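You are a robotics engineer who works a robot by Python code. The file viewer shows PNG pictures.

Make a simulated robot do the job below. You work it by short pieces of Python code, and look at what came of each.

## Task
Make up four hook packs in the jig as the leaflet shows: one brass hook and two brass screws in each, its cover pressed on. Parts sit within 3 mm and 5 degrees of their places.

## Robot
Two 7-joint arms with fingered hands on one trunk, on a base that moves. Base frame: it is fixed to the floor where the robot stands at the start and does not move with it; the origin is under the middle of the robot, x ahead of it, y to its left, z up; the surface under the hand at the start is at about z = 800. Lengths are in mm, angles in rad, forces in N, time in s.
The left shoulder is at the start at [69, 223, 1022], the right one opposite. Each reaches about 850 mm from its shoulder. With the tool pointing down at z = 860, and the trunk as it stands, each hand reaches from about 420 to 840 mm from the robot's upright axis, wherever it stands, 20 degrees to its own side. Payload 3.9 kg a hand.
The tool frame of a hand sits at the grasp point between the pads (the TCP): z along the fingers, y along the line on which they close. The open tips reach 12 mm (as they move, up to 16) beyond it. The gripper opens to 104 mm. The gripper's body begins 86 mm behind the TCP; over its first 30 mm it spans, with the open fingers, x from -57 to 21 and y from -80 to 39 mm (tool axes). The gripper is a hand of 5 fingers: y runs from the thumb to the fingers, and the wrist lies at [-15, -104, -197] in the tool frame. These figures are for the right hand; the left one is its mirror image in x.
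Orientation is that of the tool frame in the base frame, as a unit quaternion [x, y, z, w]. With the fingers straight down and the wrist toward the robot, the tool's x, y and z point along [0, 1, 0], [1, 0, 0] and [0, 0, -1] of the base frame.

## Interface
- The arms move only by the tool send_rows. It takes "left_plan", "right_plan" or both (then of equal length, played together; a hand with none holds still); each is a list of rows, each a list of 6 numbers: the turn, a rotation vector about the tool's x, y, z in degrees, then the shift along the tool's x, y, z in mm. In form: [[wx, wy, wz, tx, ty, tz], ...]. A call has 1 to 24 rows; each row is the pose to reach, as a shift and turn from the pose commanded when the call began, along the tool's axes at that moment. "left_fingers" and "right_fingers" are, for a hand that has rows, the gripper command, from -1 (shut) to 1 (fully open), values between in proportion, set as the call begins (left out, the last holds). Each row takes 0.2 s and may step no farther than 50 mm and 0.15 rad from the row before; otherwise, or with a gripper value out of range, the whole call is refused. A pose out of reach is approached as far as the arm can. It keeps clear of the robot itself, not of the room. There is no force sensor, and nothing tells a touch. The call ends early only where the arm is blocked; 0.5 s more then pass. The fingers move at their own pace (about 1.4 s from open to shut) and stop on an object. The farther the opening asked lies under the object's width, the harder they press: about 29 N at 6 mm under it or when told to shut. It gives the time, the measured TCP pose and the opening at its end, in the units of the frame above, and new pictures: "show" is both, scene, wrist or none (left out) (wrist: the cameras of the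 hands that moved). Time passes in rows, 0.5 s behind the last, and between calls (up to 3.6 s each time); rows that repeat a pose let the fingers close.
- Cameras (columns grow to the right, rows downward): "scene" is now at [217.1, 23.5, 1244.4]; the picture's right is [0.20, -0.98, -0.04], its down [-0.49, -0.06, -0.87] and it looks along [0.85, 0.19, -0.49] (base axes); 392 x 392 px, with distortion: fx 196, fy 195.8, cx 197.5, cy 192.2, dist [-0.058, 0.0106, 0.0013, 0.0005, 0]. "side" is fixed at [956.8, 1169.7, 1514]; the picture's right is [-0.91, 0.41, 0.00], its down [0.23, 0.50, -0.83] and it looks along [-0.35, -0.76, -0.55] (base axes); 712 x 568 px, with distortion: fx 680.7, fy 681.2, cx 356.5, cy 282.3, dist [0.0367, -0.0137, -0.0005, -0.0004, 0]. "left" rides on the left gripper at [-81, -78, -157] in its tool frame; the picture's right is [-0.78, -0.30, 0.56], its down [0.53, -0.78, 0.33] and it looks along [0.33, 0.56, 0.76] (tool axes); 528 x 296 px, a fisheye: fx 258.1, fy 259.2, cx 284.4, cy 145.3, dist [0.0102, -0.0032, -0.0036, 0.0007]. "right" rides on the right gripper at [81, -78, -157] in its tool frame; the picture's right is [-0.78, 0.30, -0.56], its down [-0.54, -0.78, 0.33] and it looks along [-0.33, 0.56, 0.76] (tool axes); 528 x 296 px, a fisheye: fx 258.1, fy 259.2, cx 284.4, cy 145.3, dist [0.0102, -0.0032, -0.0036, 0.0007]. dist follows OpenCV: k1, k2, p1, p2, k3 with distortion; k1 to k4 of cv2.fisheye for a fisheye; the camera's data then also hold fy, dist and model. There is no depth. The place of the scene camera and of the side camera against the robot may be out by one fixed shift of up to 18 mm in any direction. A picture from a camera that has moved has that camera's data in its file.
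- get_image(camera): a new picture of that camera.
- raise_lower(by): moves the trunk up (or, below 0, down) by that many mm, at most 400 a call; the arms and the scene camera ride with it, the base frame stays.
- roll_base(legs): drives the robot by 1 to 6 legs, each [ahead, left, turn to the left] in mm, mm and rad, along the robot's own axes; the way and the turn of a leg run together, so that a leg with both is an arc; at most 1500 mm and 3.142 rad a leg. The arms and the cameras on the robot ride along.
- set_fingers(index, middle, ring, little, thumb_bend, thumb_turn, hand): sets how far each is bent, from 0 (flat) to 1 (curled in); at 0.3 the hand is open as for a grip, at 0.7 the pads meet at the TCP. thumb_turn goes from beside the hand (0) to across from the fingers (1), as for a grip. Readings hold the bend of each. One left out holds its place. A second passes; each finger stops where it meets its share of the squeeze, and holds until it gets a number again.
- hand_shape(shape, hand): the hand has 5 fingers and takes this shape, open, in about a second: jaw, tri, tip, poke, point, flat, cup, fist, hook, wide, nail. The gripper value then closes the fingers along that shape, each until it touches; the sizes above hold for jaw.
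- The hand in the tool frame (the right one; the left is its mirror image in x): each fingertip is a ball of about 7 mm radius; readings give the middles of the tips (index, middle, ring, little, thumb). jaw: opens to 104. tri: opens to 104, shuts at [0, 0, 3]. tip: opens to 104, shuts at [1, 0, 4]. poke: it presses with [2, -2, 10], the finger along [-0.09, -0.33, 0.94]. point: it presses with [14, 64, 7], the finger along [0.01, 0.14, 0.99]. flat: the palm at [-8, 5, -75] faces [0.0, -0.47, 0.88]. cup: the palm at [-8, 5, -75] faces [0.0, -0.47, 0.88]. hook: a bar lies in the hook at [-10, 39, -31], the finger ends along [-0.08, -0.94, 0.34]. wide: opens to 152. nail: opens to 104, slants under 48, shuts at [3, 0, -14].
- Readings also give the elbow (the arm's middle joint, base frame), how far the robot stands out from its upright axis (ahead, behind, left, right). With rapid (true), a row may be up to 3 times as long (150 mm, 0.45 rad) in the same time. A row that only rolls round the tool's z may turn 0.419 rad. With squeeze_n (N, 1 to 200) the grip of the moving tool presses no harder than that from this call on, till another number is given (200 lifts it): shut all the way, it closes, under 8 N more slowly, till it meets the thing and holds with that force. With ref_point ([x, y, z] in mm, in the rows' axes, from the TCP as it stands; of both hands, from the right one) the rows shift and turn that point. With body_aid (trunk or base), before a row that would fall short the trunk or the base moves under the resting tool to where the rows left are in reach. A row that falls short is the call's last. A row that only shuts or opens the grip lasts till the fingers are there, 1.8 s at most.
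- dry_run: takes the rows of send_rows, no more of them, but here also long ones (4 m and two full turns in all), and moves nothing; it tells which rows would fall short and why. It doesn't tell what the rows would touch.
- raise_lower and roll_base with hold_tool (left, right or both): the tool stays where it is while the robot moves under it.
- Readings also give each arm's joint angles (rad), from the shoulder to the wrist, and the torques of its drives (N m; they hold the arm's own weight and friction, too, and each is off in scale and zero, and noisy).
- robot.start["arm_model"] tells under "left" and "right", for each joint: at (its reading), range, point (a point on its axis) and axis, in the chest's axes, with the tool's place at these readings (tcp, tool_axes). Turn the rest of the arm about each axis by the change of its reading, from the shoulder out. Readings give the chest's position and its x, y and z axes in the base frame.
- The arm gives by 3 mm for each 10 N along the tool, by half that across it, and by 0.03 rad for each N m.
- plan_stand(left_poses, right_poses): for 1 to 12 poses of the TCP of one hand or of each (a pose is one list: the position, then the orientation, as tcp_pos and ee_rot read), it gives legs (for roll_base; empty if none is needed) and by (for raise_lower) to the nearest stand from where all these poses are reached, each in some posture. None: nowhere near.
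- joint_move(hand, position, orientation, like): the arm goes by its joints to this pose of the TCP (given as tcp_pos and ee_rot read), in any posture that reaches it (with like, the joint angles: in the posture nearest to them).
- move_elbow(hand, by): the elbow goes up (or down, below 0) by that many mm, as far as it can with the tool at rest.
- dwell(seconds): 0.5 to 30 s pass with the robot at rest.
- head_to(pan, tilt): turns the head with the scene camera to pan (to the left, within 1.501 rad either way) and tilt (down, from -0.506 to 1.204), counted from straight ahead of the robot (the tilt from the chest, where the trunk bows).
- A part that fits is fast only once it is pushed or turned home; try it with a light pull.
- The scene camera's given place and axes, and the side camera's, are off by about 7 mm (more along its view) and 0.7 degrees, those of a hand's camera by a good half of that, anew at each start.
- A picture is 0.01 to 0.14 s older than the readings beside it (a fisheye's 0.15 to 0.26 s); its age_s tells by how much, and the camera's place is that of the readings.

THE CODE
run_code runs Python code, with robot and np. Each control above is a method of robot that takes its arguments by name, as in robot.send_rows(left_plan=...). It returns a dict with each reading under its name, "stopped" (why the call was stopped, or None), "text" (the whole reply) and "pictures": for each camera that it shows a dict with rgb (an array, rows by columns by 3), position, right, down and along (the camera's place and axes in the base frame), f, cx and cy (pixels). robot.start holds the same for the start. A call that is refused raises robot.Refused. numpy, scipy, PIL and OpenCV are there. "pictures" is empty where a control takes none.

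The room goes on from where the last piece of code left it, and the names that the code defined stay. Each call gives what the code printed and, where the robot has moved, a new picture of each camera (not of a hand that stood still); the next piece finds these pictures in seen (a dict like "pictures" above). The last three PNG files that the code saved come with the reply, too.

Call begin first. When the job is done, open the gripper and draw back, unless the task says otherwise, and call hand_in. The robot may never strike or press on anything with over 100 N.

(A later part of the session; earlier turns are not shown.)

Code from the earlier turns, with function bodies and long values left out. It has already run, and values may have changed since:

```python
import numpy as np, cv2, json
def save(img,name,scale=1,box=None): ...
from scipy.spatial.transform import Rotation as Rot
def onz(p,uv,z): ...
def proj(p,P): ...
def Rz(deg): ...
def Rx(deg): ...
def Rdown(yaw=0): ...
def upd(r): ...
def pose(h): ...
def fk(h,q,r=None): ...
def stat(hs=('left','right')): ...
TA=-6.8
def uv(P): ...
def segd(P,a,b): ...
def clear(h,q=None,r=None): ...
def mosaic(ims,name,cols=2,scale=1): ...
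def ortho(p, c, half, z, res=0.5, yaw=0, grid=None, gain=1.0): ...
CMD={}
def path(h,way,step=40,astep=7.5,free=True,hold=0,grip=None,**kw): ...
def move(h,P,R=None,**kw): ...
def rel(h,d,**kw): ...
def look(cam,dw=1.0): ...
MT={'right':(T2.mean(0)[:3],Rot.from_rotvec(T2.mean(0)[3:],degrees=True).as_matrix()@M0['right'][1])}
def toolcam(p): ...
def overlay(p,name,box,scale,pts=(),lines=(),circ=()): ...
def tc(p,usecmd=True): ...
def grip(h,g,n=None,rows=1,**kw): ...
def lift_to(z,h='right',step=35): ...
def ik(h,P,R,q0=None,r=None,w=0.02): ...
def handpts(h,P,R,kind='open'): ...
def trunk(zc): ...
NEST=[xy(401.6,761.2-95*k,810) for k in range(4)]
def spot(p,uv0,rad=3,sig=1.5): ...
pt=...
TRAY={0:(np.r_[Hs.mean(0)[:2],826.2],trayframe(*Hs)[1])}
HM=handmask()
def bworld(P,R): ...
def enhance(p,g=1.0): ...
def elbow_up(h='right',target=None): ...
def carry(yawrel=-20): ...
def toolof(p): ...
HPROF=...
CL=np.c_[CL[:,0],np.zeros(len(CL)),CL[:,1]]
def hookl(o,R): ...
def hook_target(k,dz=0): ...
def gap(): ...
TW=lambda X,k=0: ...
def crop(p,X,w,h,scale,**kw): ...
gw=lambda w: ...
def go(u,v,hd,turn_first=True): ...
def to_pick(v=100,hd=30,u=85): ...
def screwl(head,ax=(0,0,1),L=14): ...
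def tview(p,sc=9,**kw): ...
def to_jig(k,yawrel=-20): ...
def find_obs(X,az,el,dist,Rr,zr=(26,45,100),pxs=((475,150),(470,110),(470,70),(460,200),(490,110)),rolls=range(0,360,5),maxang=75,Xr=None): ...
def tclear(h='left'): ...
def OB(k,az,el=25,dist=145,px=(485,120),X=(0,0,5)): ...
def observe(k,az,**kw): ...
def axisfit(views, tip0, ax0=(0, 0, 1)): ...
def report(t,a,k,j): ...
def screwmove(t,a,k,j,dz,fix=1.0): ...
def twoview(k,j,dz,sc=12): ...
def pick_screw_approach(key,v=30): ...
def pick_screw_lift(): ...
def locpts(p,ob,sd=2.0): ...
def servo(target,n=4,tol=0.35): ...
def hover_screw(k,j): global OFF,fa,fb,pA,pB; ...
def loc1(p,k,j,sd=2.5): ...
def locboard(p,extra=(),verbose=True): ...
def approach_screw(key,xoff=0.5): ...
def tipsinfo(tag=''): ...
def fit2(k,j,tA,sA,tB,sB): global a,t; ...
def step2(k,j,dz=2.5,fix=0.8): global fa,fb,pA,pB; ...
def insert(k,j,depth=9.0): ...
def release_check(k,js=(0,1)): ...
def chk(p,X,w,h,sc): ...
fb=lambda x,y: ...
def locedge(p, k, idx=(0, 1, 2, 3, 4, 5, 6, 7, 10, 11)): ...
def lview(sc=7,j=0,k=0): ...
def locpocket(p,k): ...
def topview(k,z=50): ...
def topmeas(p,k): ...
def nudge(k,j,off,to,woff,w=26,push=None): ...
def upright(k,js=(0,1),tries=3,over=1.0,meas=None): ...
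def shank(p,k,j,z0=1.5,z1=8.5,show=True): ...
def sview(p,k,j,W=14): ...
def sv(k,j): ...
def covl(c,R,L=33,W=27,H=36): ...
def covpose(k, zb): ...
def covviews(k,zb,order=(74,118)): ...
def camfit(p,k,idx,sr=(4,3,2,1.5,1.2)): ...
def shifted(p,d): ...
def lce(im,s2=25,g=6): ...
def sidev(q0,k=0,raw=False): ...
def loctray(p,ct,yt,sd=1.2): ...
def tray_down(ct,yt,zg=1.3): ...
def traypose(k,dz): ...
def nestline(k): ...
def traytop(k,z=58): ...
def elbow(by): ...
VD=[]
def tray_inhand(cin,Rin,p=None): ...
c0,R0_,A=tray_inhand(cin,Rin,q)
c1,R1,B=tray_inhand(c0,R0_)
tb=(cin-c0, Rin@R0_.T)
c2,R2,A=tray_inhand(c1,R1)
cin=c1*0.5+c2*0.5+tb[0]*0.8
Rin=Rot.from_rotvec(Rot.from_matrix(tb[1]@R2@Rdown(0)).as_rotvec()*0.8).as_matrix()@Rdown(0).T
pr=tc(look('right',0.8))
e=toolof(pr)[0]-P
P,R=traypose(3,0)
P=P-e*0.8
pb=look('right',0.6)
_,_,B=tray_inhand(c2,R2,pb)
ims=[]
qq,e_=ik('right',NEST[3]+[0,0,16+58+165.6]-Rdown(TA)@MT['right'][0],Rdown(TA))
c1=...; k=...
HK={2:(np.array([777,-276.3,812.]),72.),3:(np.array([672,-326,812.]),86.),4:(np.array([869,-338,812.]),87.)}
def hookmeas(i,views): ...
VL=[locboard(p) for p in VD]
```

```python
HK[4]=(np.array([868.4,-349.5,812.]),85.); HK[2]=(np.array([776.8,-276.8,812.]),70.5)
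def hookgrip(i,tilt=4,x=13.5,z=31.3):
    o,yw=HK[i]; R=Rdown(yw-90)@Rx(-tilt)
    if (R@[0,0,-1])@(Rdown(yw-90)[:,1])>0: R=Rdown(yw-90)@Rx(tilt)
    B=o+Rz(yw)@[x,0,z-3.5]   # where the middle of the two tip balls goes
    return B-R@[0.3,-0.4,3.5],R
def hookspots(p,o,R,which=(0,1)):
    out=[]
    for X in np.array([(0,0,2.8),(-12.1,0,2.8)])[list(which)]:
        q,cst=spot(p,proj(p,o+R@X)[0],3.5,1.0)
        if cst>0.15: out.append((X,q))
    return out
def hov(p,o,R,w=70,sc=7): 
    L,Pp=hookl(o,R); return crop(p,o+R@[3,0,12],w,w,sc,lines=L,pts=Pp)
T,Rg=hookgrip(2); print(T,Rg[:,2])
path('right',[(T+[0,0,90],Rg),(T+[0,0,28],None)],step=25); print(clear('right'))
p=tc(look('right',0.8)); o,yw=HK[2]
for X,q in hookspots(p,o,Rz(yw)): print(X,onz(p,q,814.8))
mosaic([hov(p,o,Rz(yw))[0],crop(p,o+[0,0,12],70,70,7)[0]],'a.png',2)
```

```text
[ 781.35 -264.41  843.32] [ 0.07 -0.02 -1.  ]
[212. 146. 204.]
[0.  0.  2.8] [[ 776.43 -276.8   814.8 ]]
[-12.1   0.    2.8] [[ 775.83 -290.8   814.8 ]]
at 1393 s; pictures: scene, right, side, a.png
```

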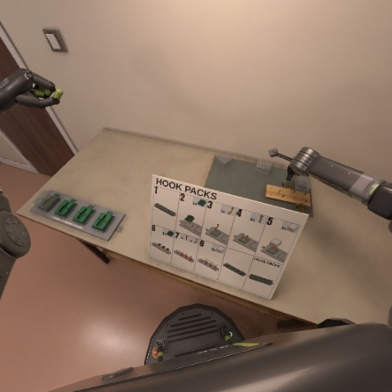

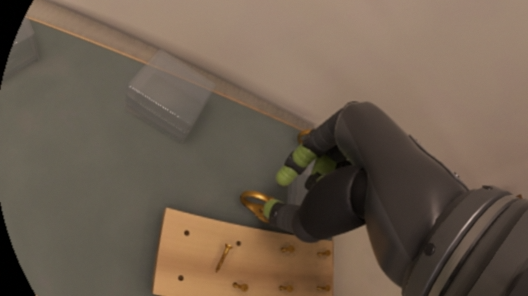

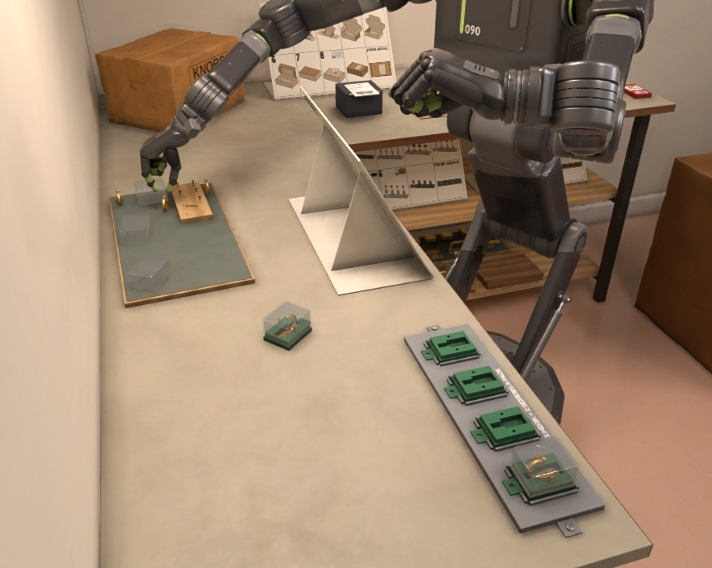

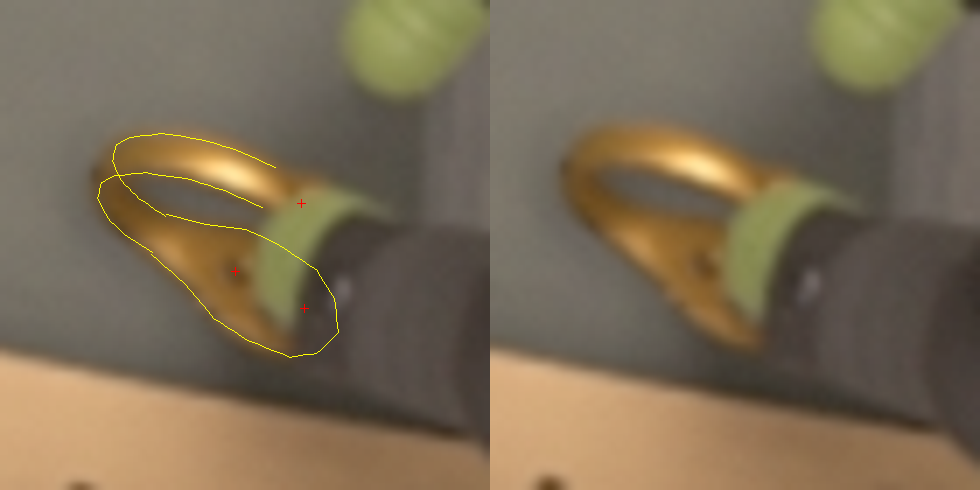

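```python
e=toolof(p)[0]-(T+[0,0,28]); print(e)
rel('right',np.array([-0.2,0,-28])-e*0.8,step=5)
p0=tc(look('right',0.8)); Pt,Rt_=toolof(p0); print('err',Pt-T,clear('right'))
hin,Hin=Rt_.T@(o-Pt),Rt_.T@Rz(yw)
ims=[hov(toolcam(p0),hin,Hin,60,6)[0]]
grip('right',gw(2.5),n=3); tipsinfo(); ims.append(hov(toolcam(look('right',0.7)),hin,Hin,60,6)[0]); tipsinfo()
rel('right',[0,0,5],step=1); ims.append(hov(toolcam(look('right',0.7)),hin,Hin,60,6)[0]); tipsinfo()
rel('right',[0,0,8],step=2); ims.append(hov(toolcam(look('right',0.7)),hin,Hin,60,6)[0]); tipsinfo()
mosaic(ims,'a.png',4)
```

```text
[-1.16  0.39 -0.83]
err [ 0.05  0.89 -0.55] [201. 136. 204.]
 1395.8 w 1.5 idx [0.7 9.4 3.9] th [ 0.1 -9.1  2.9] d 18.5
 1396.7 w 1.4 idx [1.1 8.  4.2] th [ -0.1 -10.1   2.6] d 18.2
 1398.6 w 1.4 idx [1.1 8.  4.2] th [ -0.1 -10.1   2.6] d 18.2
 1400.7 w 1.4 idx [1.1 8.  4.2] th [ -0.1 -10.1   2.6] d 18.2
at 1401 s; pictures: scene, right, side, a.png
```

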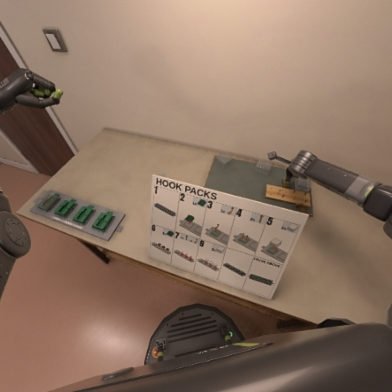

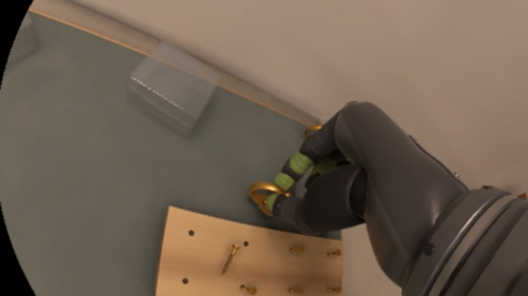

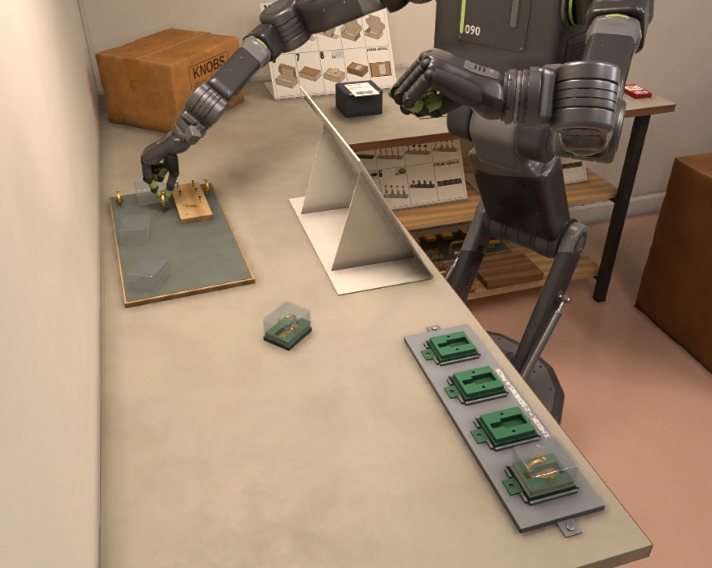

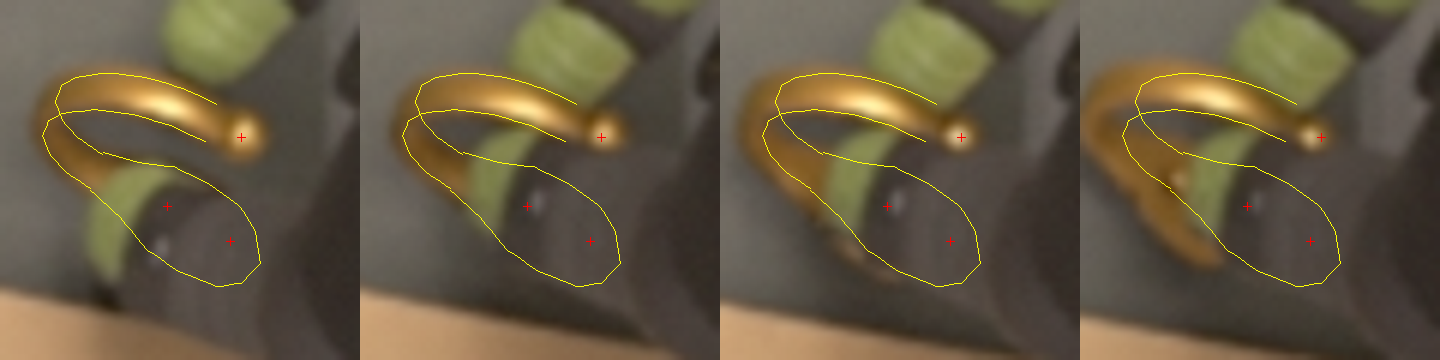

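```python
rel('right',[0,0,6],step=2); ims=[]; PH=[]
for dw in (0.7,5,10):
    p=look('right',dw); PH.append(p); ims.append(hov(toolcam(p),hin,Hin,70,6)[0]); tipsinfo()
mosaic(ims,'a.png',3)
sp=look('side',0); save(overlay(sp,None,(130,160,200,225),8),'b.png')
```

```text
1402.8 w 1.4 idx [1.1 8.  4.2] th [ -0.1 -10.1   2.6] d 18.2
 1408.0 w 1.4 idx [1.1 8.  4.2] th [ -0.1 -10.1   2.6] d 18.2
 1418.0 w 1.4 idx [1.1 8.  4.2] th [ -0.1 -10.1   2.6] d 18.2
at 1418 s; pictures: scene, right, side, a.png, b.png
```

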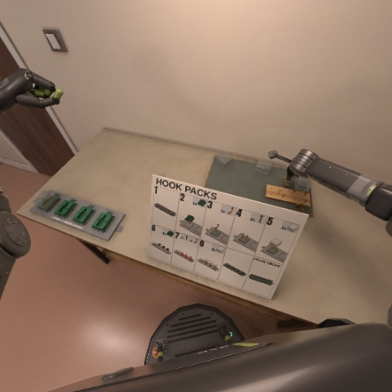

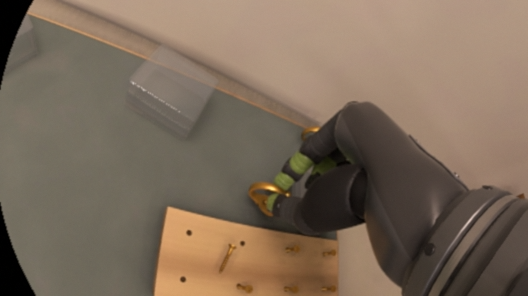

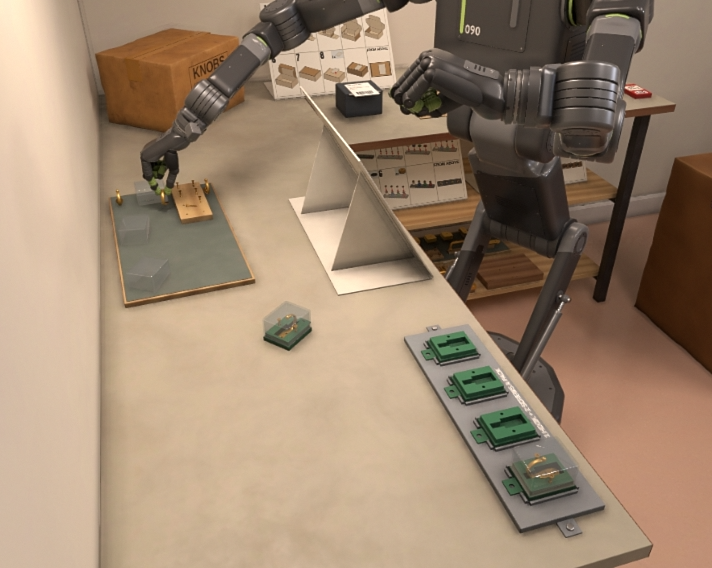

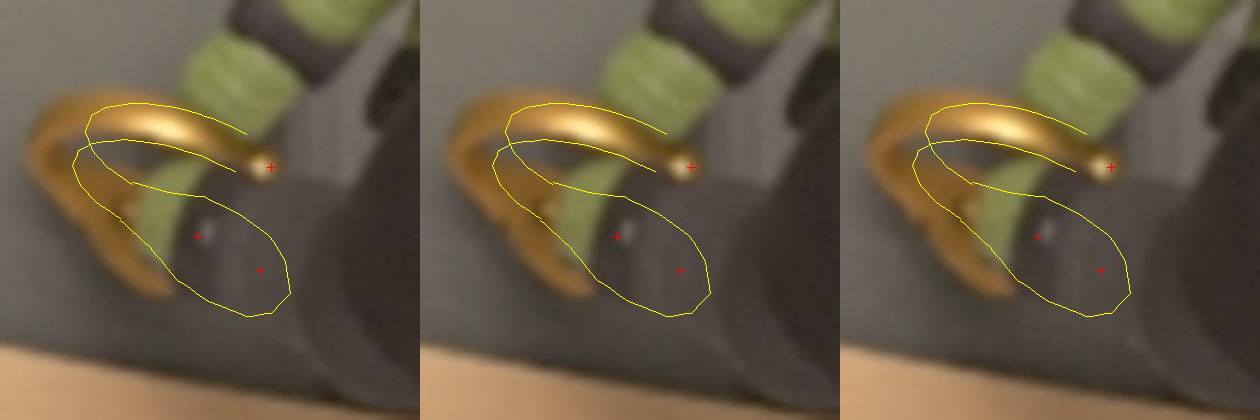

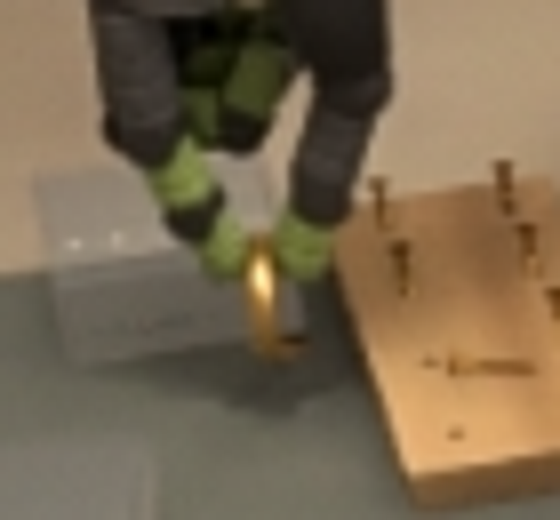

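```python
TILT=Rdown(HK[2][1]-90).T@Rg
rel('right',[0,0,50],step=8)
def to_hookstand(k):
    carry(-30)
    nv=uv(NEST[k])[1]
    go(20,600,30); go(30,nv+430,30); go(60,nv+430,-42)
to_hookstand(3)
HT={0:854,1:827,2:827,3:827}
def obst():
    return np.array([TW((a_,b_,0),k)*[1,1,0]+[0,0,z_] for k in range(4) for a_ in (-33,-16,0,16,33) for b_ in (-27,-13,0,13,27) for z_ in (HT[k],827)])
def lclear(P,R,q=None):
    W,rw=handpts('left',P,R,'fist'); O=obst(); d=(np.linalg.norm(W[:,None]-O[None],axis=2)-rw[:,None]).min()
    if q is not None:
        pts,_=fk('left',q); d=min(d,segd(O,pts[3],pts[5])-55)
    return d
k=3; c,yaw=TRAY[k]; Rh=Rdown(yaw-90)@TILT
o_t,R_t=hook_target(k)
Ph=o_t+Rz(yaw)@[2,0,31.3+32]
path('right',[(Ph+[0,0,120],Rh),(Ph,None)],step=25,astep=6); stat(); tipsinfo()
for el in (22,26,30):
    ob=find_obs(TW((0,0,8),k),82,el,170,Rh,zr=(30,60,100))
    if ob: print(el,round(ob[0]),ob[1],ob[3],ob[4],ob[5],lclear(ob[1],ob[2],ob[5]))
```

```text
left [ 767.3  560.8 1229.3] ypr [-110.33  -51.46    2.92] w 0.0 elb [603.5, 893.8, 1139.5] q [1.087, 0.312, 0.166, 0.974, 1.457, -1.433, -1.08]
right [451.2 430.  882.4] ypr [-96.88  -4.02  -0.1 ] w 1.5 elb [155.7, 493.6, 1113.8] q [1.051, 0.225, -1.419, 1.328, 0.401, -1.733, 1.915]
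base [163.5, 896.9, -0.841] chest [147.1, 916.3, 1268.3] pitch 0.2 trunk [-383.0, 8.0] t 1443.5
 1443.5 w 1.5 idx [1.1 8.  4.2] th [ -0.1 -10.1   2.6] d 18.2
22 29 [603.88 425.96 856.38] (490, 110) 290 [ 0.5  -0.27  0.28  0.86  1.45 -0.62 -1.92] 19.79120177617972
26 31 [585.32 412.14 860.91] (475, 150) 300 [ 0.55 -0.25  0.26  0.78  1.46 -0.68 -1.85] 25.42999900923793
30 30 [569.64 401.41 865.1 ] (460, 200) 310 [ 0.61 -0.26  0.31  0.67  1.51 -0.74 -1.81] 23.064744819931974
at 1443 s; pictures: scene, right, left, side
```

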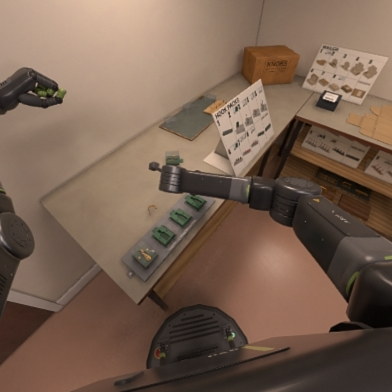

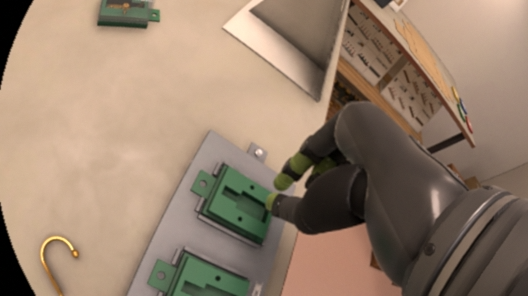

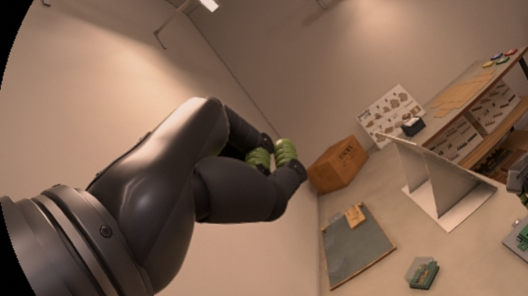

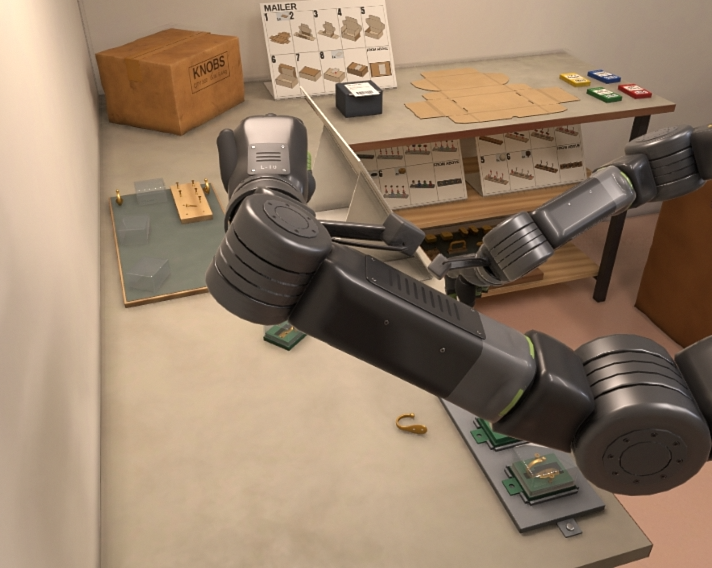

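```python
p=tc(look('right',0.3)); Xh_=onz(p,np.array([55.,262.]),804)[0]; print(Xh_,uv(Xh_))
lift_to(930,step=20)
R=Rdown(TA-20); P=Xh_+[0,0,75+165.6]-R@MT['right'][0]; print(P,ik('right',P,R))
move('right',P,R,step=30); print(gap())
pt=tc(look('right',0.9))
save(ortho(enhance(pt),Xh_,(50,50),804,0.125,0,grid=10),'a.png')
```

```text
Traceback (most recent call last):
  File "code159", line 2, in <module>
    p=tc(look('right',0.3)); Xh_=onz(p,np.array([55.,262.]),804)[0]; print(Xh_,uv(Xh_))
         ~~~~^^^^^^^^^^^^^
  File "code21", line 3, in look
    if dw: upd(robot.dwell(seconds=dw))
               ~~~~~~~~~~~^^^^^^^^^^^^
Refused: 0.3 is not a number from 0.5 to 30
at 1443 s; pictures: none, as the robot has not moved
```

```python
p=tc(look('right',0.5)); Xh_=np.ravel(onz(p,np.array([55.,262.]),804)); print(Xh_,uv(Xh_))
lift_to(930,step=20)
R=Rdown(TA-20); P=Xh_+[0,0,75+165.6]-R@MT['right'][0]; print(P,ik('right',P,R))
path('right',[(P+[0,0,40],R),(P,None)],step=30); print(gap())
pt=tc(look('right',0.9))
save(ortho(enhance(pt),Xh_,(50,50),804,0.125,0,grid=10),'a.png')
```

```text
[596.87 543.72 804.  ] [528.29 610.57]
[632.84 430.22 878.99] (array([ 1.16, -0.16, -1.19,  0.41,  0.85, -0.73,  0.26]), np.float64(0.003181646267025021))
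212.64267526165168
at 1449 s; pictures: scene, right, side, a.png
```

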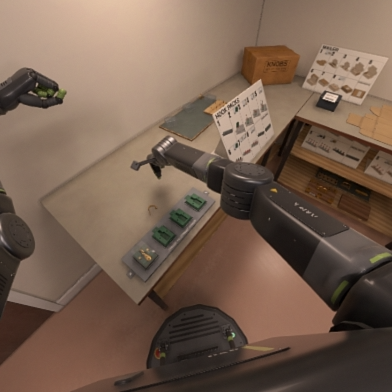

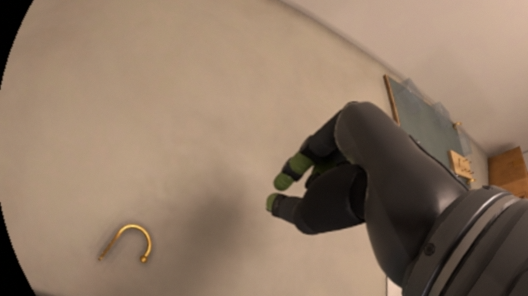

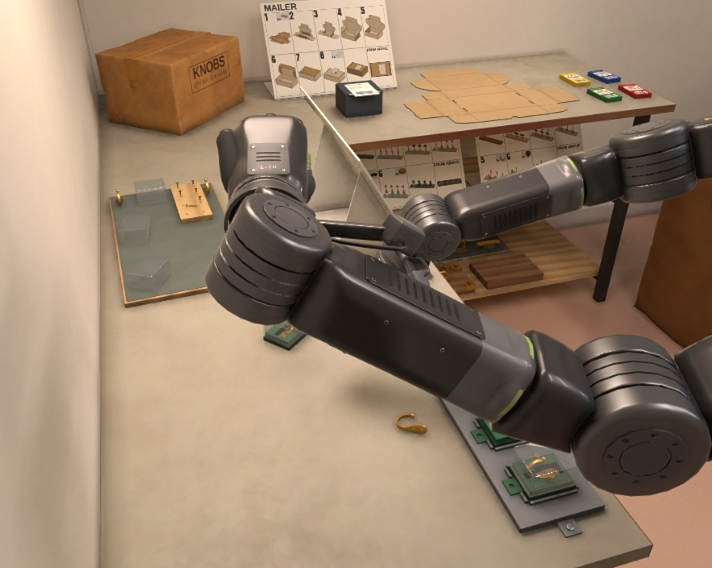

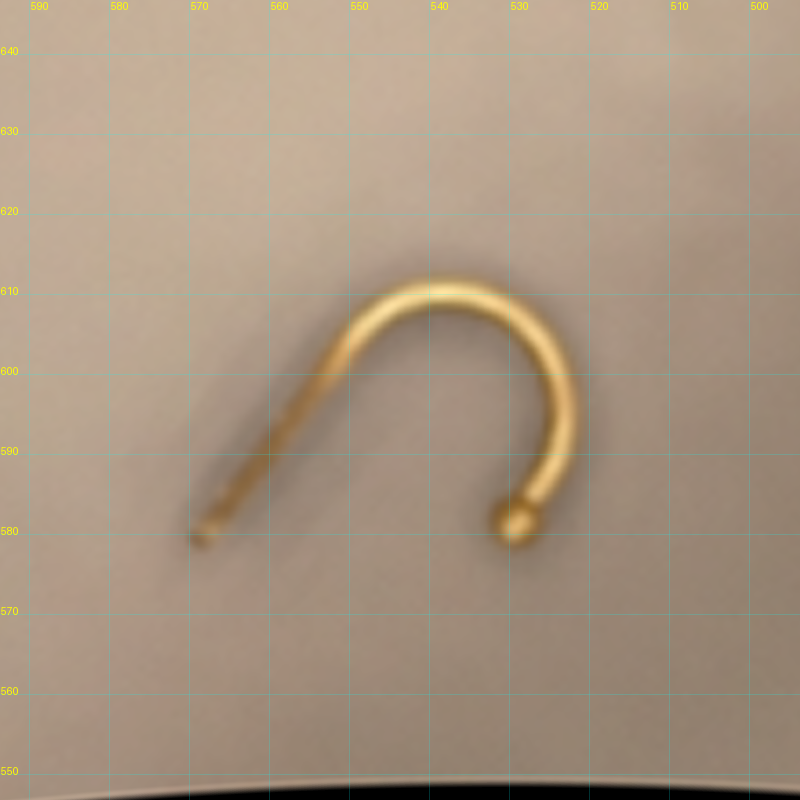

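```python
lift_to(960,step=25); tipsinfo('now')
for w in (2.5,1.0,0.0):
    grip('right',gw(15),n=3); grip('right',gw(w),n=3); tipsinfo('w%.1f'%w); upd(robot.dwell(seconds=1.5)); tipsinfo('   ')
move('right',*bworld([520,-230,1100],Rdown(0)),step=35)
go(20,780,20); trunk(1160); stat()
```

```text
now 1450.0 w 1.5 idx [1.1 8.  4.2] th [ -0.1 -10.1   2.6] d 18.2
w2.5 1452.9 w 1.2 idx [0.9 8.5 3.8] th [-0.1 -9.   2.8] d 17.6
    1454.4 w 1.0 idx [0.9 8.5 3.8] th [-0.1 -9.   2.8] d 17.6
w1.0 1456.4 w 0.0 idx [1.8 4.8 4.1] th [ 0.2 -5.6  3.3] d 10.6
    1457.9 w 0.0 idx [1.8 4.8 4.1] th [ 0.2 -5.6  3.3] d 10.6
w0.0 1460.3 w 0.0 idx [2.  3.9 4. ] th [-0.4 -7.2  3. ] d 11.4
    1462.0 w 0.0 idx [1.7 4.9 3.9] th [-0.1 -5.8  2.9] d 10.9
left [ 697.1 1136.8 1122.9] ypr [-49.4  -51.39   3.19] w 0.0 elb [329.6, 1159.5, 1016.7] q [1.093, 0.321, 0.168, 1.072, 1.47, -1.438, -1.025]
right [667.8 663.2 993.8] ypr [12.91  0.12  0.34] w 0.0 elb [446.5, 379.5, 1061.4] q [1.134, 0.834, -0.819, 1.948, 0.878, -1.607, 0.822]
base [110.7, 768.7, 0.23] chest [101.0, 768.2, 1159.4] pitch 3.0 trunk [-275.0, 116.0] t 1472.4
at 1472 s; pictures: scene, right, left, side
```

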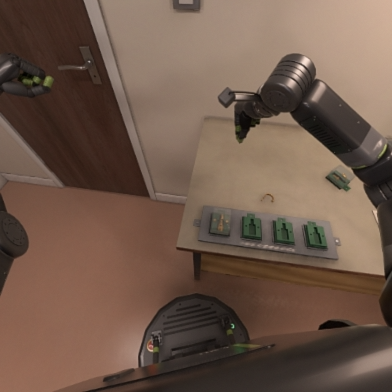

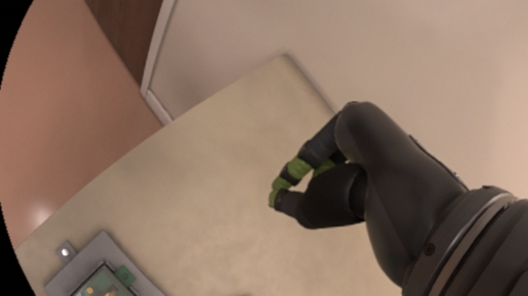

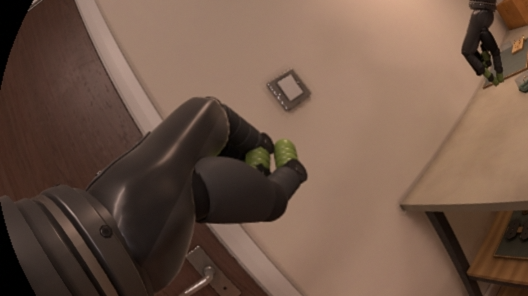

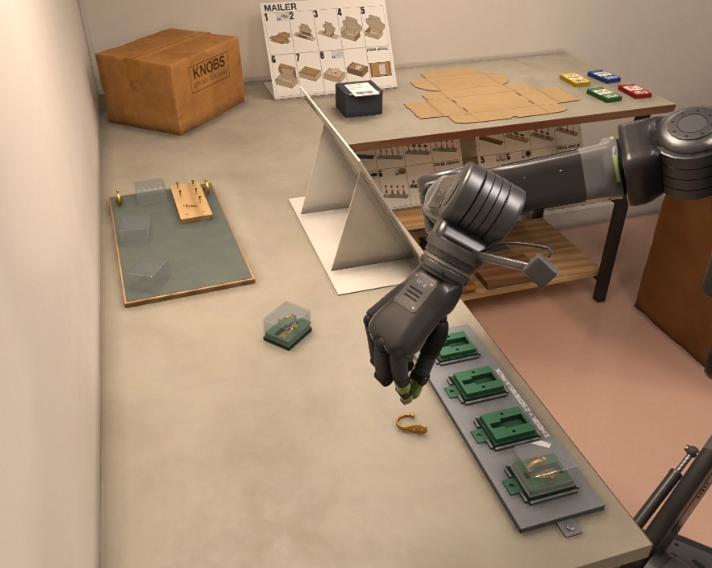

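```python
yh=-38.7; ex=Rz(yh)[:,0]; es=Rz(yh+90)[:,0]; Bc=np.array([587,563,800.])
Rf=Rdown(yh+90); gv=np.array([0.8,-0.5,3.4])
def flipP(s_,z_): return Bc+es*s_+[0,0,z_]-Rf@gv
path('right',[(flipP(-0.8,110),Rf),(flipP(-0.8,36),None)],step=25); stat(('right',)); print(clear('right'))
p=tc(look('right',0.9)); e=toolof(p)[0]-flipP(-0.8,36); print(e)
# model of the lying hook
Rl_=Rz(yh)@Rx(90+5.8); Rl_=Rot.from_rotvec(es*np.radians(5.7)).as_matrix()@Rl_
print(Rl_)
ol=Bc+[0,0,7.9]-Rl_@[-9,0,1.4]
mosaic([hov(p,ol,Rl_,80,6)[0],hov(pt,ol,Rl_,80,6)[0]],'a.png',2)
```

```text
right [590.  561.7 837.8] ypr [51.46  0.36 -0.01] w 0.0 elb [317.1, 268.1, 1082.5] q [0.574, 1.321, -0.789, 1.986, 1.335, -0.796, -0.108]
base [110.7, 768.7, 0.23] chest [100.2, 767.2, 1159.9] pitch 3.0 trunk [-275.0, 116.0] t 1474.8
[198. 174. 266.]
[ 1.38  0.26 -1.6 ]
[[ 0.78  0.01 -0.63]
 [-0.62 -0.14 -0.77]
 [-0.1   0.99 -0.1 ]]
at 1476 s; pictures: scene, right, side, a.png
```

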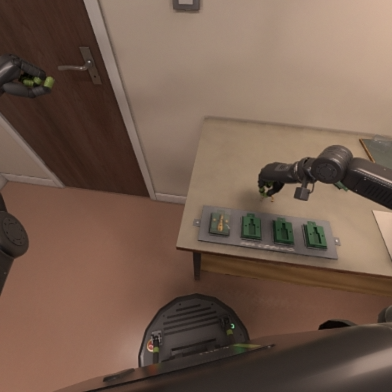

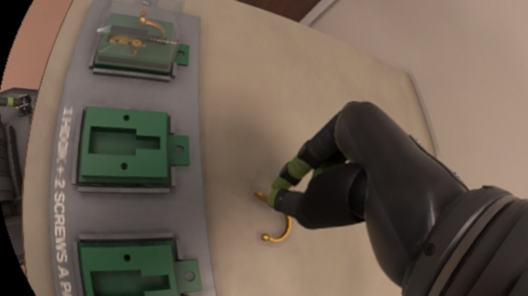

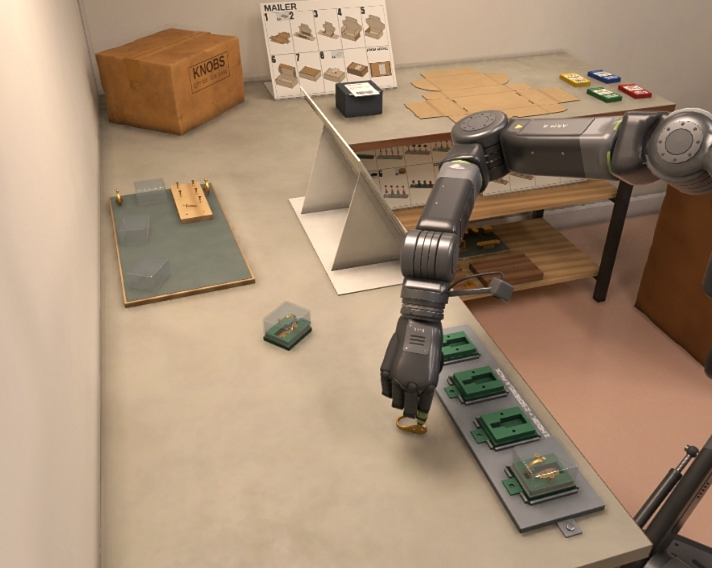

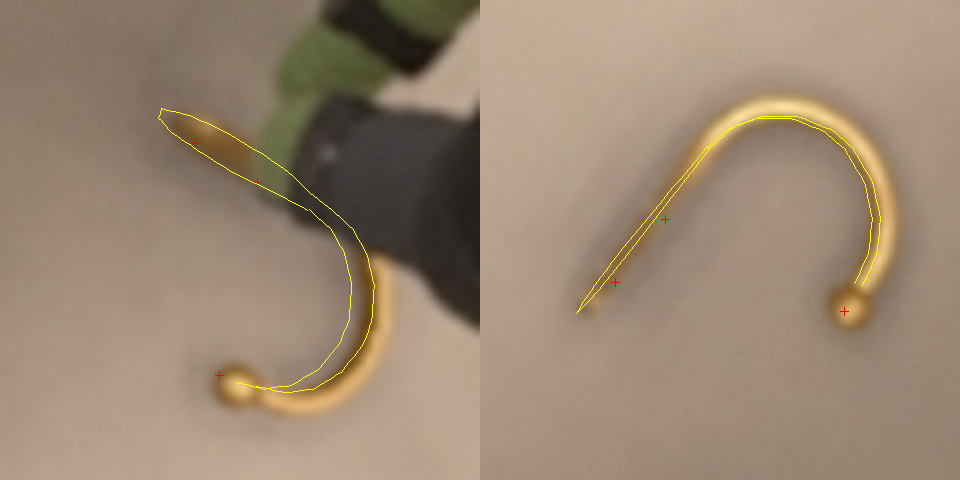

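```python
eo=-e*0.7
path('right',[(flipP(-0.9,23)+eo,None),(flipP(-0.9,19.8)+eo,None)],step=2,free=False)
ims=[crop(tc(look('right',0.6)),Bc+[0,0,10],90,90,4)[0]]
def arcp(th):
    t_=np.radians(th); return flipP(2.2+15.3*np.sin(t_)-1.4*np.cos(t_),15.3*np.cos(t_)+1.4*np.sin(t_)+4.4)+eo
path('right',[(arcp(th),None) for th in range(-3,31,4)],step=3,free=False)
ims.append(crop(tc(look('right',0.6)),Bc+[0,0,10],90,90,4)[0])
mosaic(ims,'a.png',2)
sp=look('side',0); save(overlay(sp,None,(380,385,450,450),7),'b.png')
```

```text
at 1481 s; pictures: scene, right, side, a.png, b.png
```

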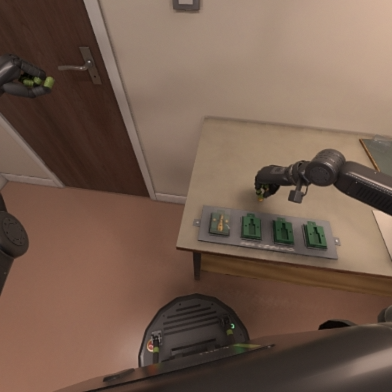

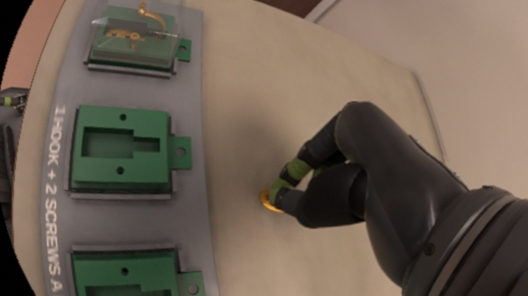

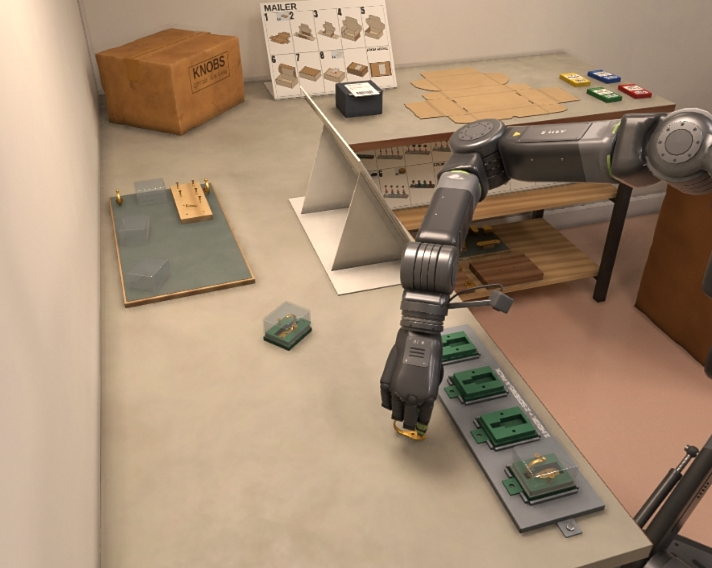

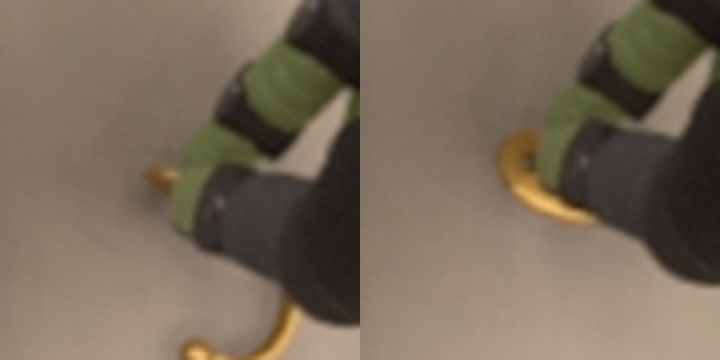

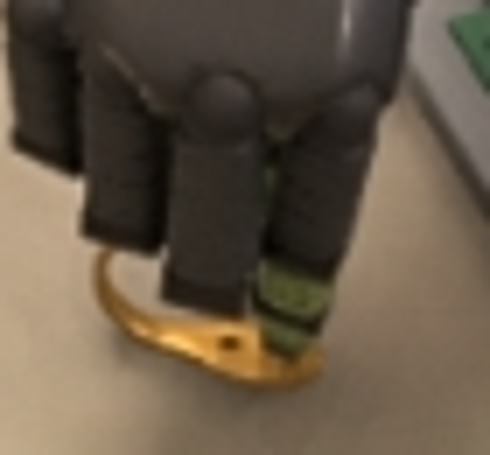

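```python
rel('right',-ex*6+[0,0,3],step=1.5); rel('right',-ex*5+[0,0,55],step=8)
p1=tc(look('right',0.8))
R=Rdown(20); P=Bc+es*8+[0,0,80+165.6]-R@MT['right'][0]
move('right',P,R,step=25); p2=tc(look('right',0.9))
mosaic([crop(p1,Bc+es*8+ex*12+[0,0,10],90,90,8)[0],ortho(enhance(p2),Bc+es*8+ex*10,(45,45),802.8,0.125,0,grid=10)],'a.png',2)
```

```text
at 1487 s; pictures: scene, right, side, a.png
```

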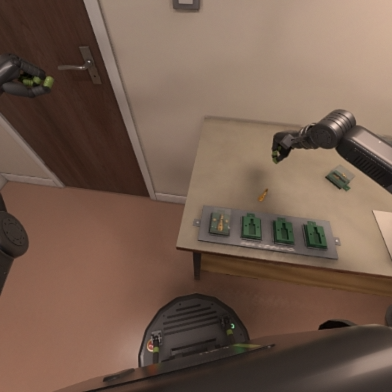

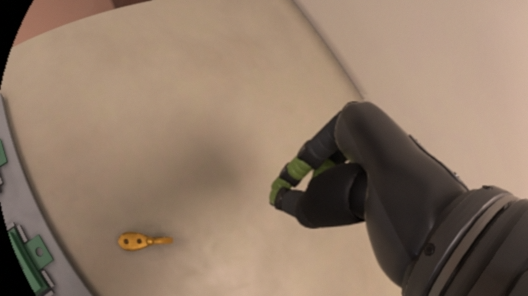

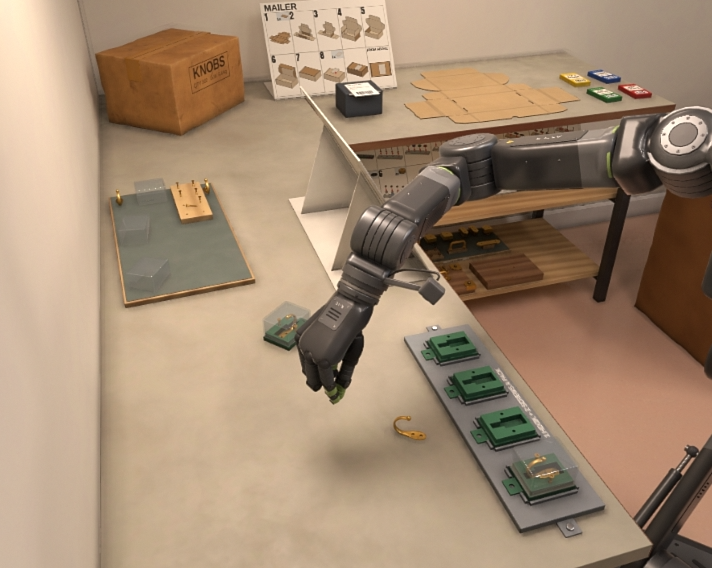

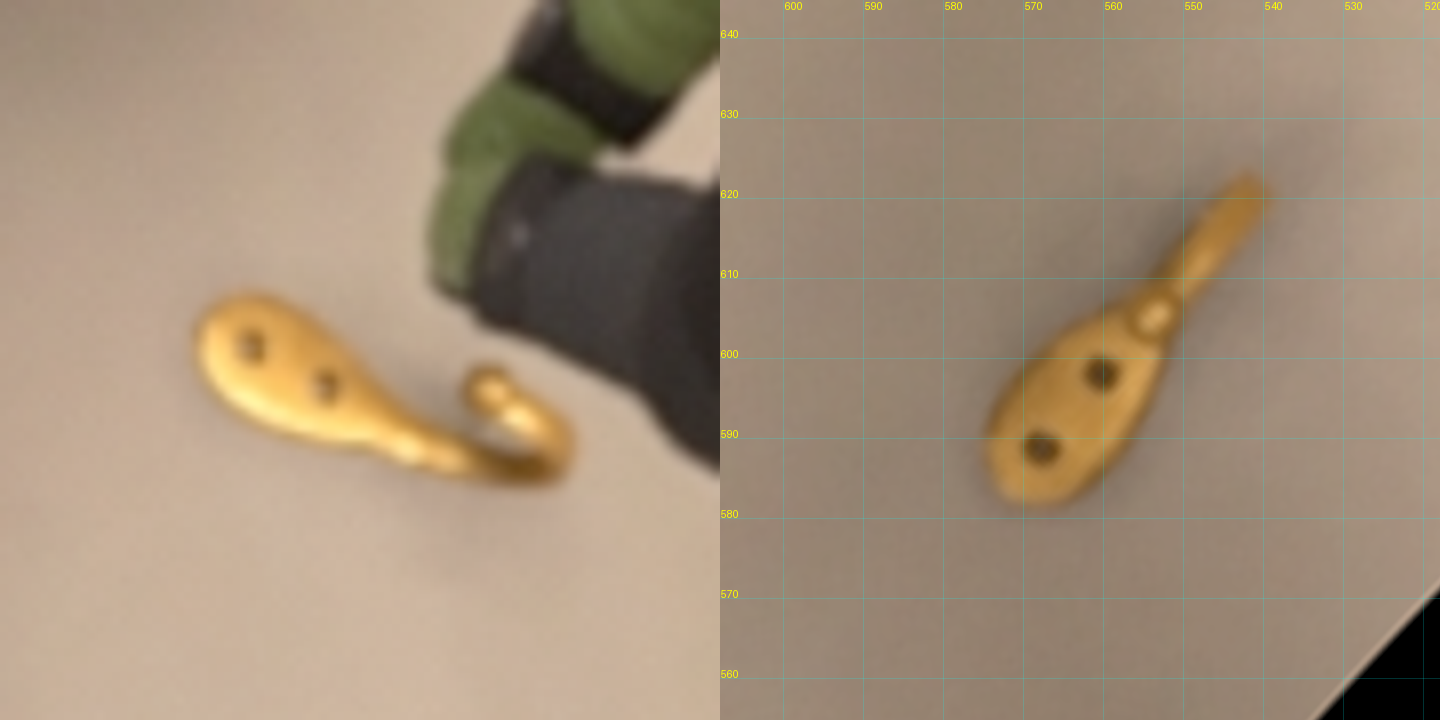

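```python
o=np.array([598.1,560.2,800.]); yw=-38.6
grip('right',gw(15),n=3)
Rg=Rdown(yw+90); T=o+Rz(yw)@[12.5,0,28.9]-Rg@[0.6,-0.5,3.5]
path('right',[(T+[0,0,50],Rg),(T+[0,0,22],None)],step=20)
p=tc(look('right',0.8)); sp_=hookspots(p,o,Rz(yw)); d_=np.mean([np.ravel(onz(p,q,802.8))-(o+Rz(yw)@X) for X,q in sp_],0); e=toolof(p)[0]-(T+[0,0,22]); print(len(sp_),d_,e)
ims=[hov(p,o,Rz(yw),60,6)[0]]
assert np.linalg.norm(d_)<2.5
o=o+d_*0.7
rel('right',np.array([0,0,-22])-e*0.8+d_*0.7,step=5)
p0=tc(look('right',0.8)); Pt,Rt_=toolof(p0); print('err',Pt-T-d_*0.7)
hin,Hin=Rt_.T@(o-Pt),Rt_.T@Rz(yw)
ims+=[hov(toolcam(p0),hin,Hin,60,6)[0]]
grip('right',gw(1.0),n=3); tipsinfo(); ims.append(hov(toolcam(look('right',0.7)),hin,Hin,60,6)[0]); tipsinfo()
rel('right',[0,0,5],step=1); ims.append(hov(toolcam(look('right',0.7)),hin,Hin,60,6)[0]); tipsinfo()
rel('right',[0,0,8],step=2); ims.append(hov(toolcam(look('right',0.7)),hin,Hin,60,6)[0]); tipsinfo()
ims.append(hov(toolcam(look('right',10)),hin,Hin,60,6)[0]); tipsinfo()
mosaic(ims,'a.png',3)
```

```text
2 [0.23 1.48 0.  ] [ 0.33  0.19 -0.72]
err [ 0.18  0.46 -0.17]
 1494.6 w 0.2 idx [2.  4.5 3.3] th [-0.1 -6.8  1.3] d 11.7
 1495.3 w 0.1 idx [2.1 3.2 4.3] th [-0.7 -7.5  2.2] d 11.3
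 1497.3 w 0.1 idx [2.1 3.2 4.3] th [-0.7 -7.5  2.2] d 11.3
 1499.1 w 0.1 idx [2.1 3.2 4.3] th [-0.7 -7.5  2.2] d 11.3
 1509.1 w 0.1 idx [2.1 3.2 4.3] th [-0.7 -7.5  2.2] d 11.3
at 1509 s; pictures: scene, right, side, a.png
```

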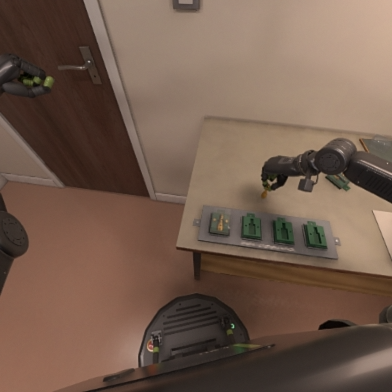

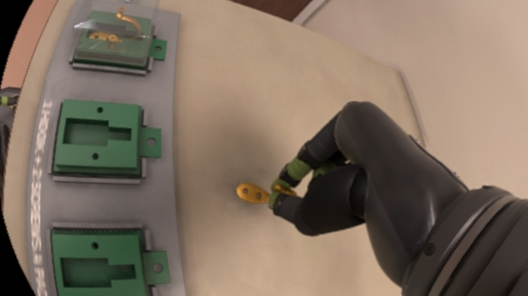

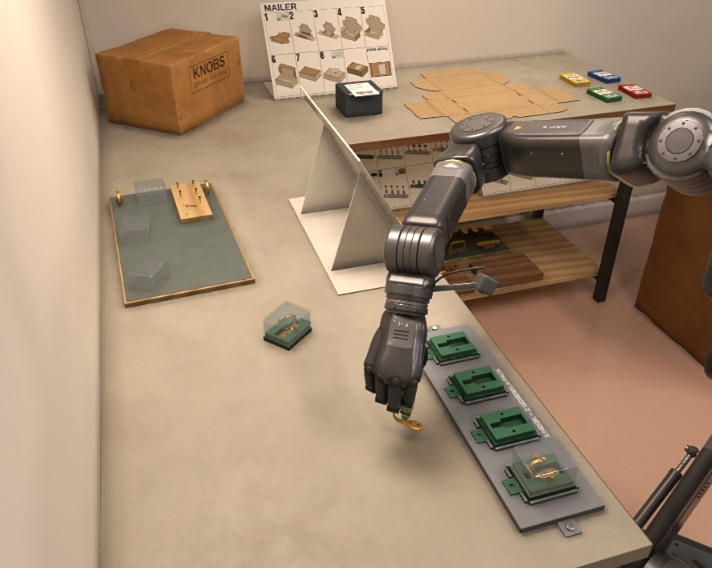

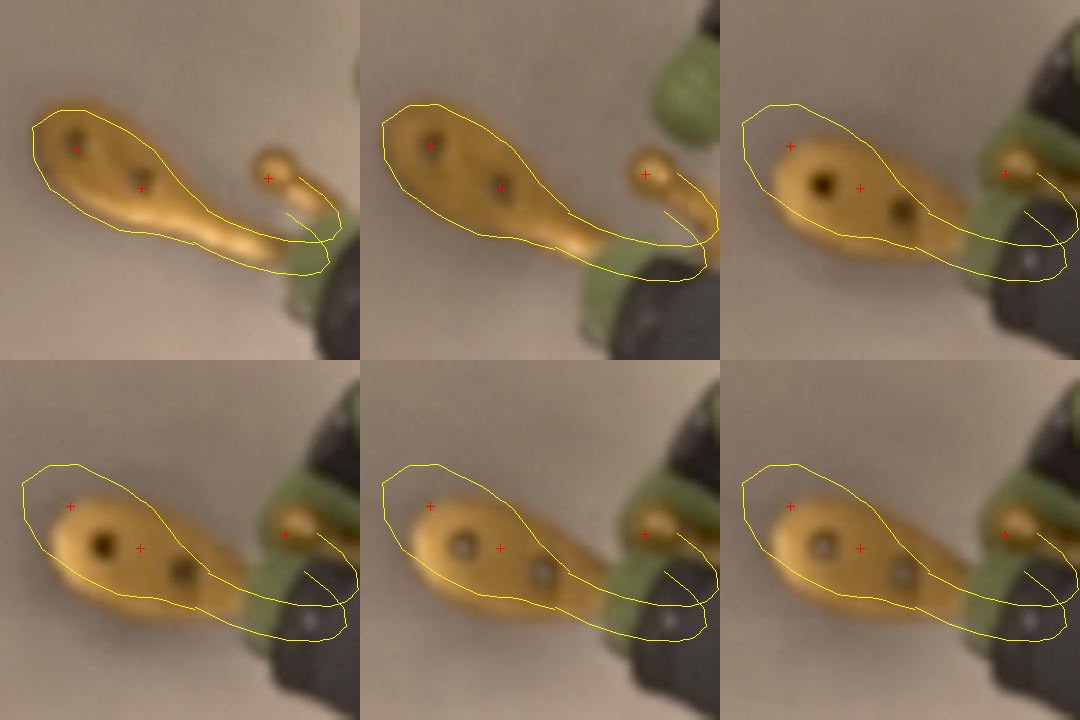

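```python
k=1; c,yaw=TRAY[k]; Rh=Rdown(yaw+90)
o_t,R_t=hook_target(k)
Ph=o_t+Rz(yaw)@[12.5,0,26+22]
rel('right',[0,0,50],step=8)
path('right',[(Ph+[0,0,25],Rh),(Ph,None)],step=12,astep=4); stat(); tipsinfo(); print(clear('right'))
OBSL={}
for az,el in ((88,28),(88,32),(80,30),(100,30)):
    ob=find_obs(TW((0,0,10),k),az,el,175,Rh,zr=(26,45,100))
    if ob: print(az,el,round(ob[0]),ob[1],ob[3],ob[4],ob[5],lclear(ob[1],ob[2],ob[5])); OBSL[az,el]=ob
```

```text
left [ 697.5 1135.9 1122.5] ypr [-49.19 -51.43   3.09] w 0.0 elb [329.6, 1159.5, 1016.7] q [1.094, 0.321, 0.166, 1.065, 1.468, -1.436, -1.028]
right [485.7 614.1 863.1] ypr [83.35 -0.01 -0.11] w 0.1 elb [311.9, 263.3, 1091.7] q [0.567, 1.353, -0.771, 2.217, 1.593, -0.918, -0.557]
base [110.7, 768.7, 0.23] chest [100.9, 767.3, 1158.9] pitch 3.0 trunk [-275.0, 116.0] t 1514.3
 1514.3 w 0.1 idx [2.1 3.2 4.3] th [-0.7 -7.5  2.2] d 11.3
[204. 194. 304.]
88 28 42 [625.57 624.28 874.34] (490, 110) 295 [ 0.67 -0.3  -0.48  1.04  1.38 -1.03 -1.43] 57.132634436191665
88 32 43 [627.45 628.86 864.37] (490, 110) 285 [ 0.67 -0.3  -0.5   1.07  1.24 -1.01 -1.26] 64.30172600651986
80 30 44 [625.11 602.5  875.02] (490, 110) 285 [ 0.85 -0.3  -0.65  0.81  1.63 -1.04 -1.54] 59.92329632664503
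100 30 41 [620.9  655.47 872.07] (490, 110) 305 [ 0.49 -0.27 -0.46  1.34  1.09 -0.93 -1.17] 58.820348530192376
at 1514 s; pictures: scene, right, side
```

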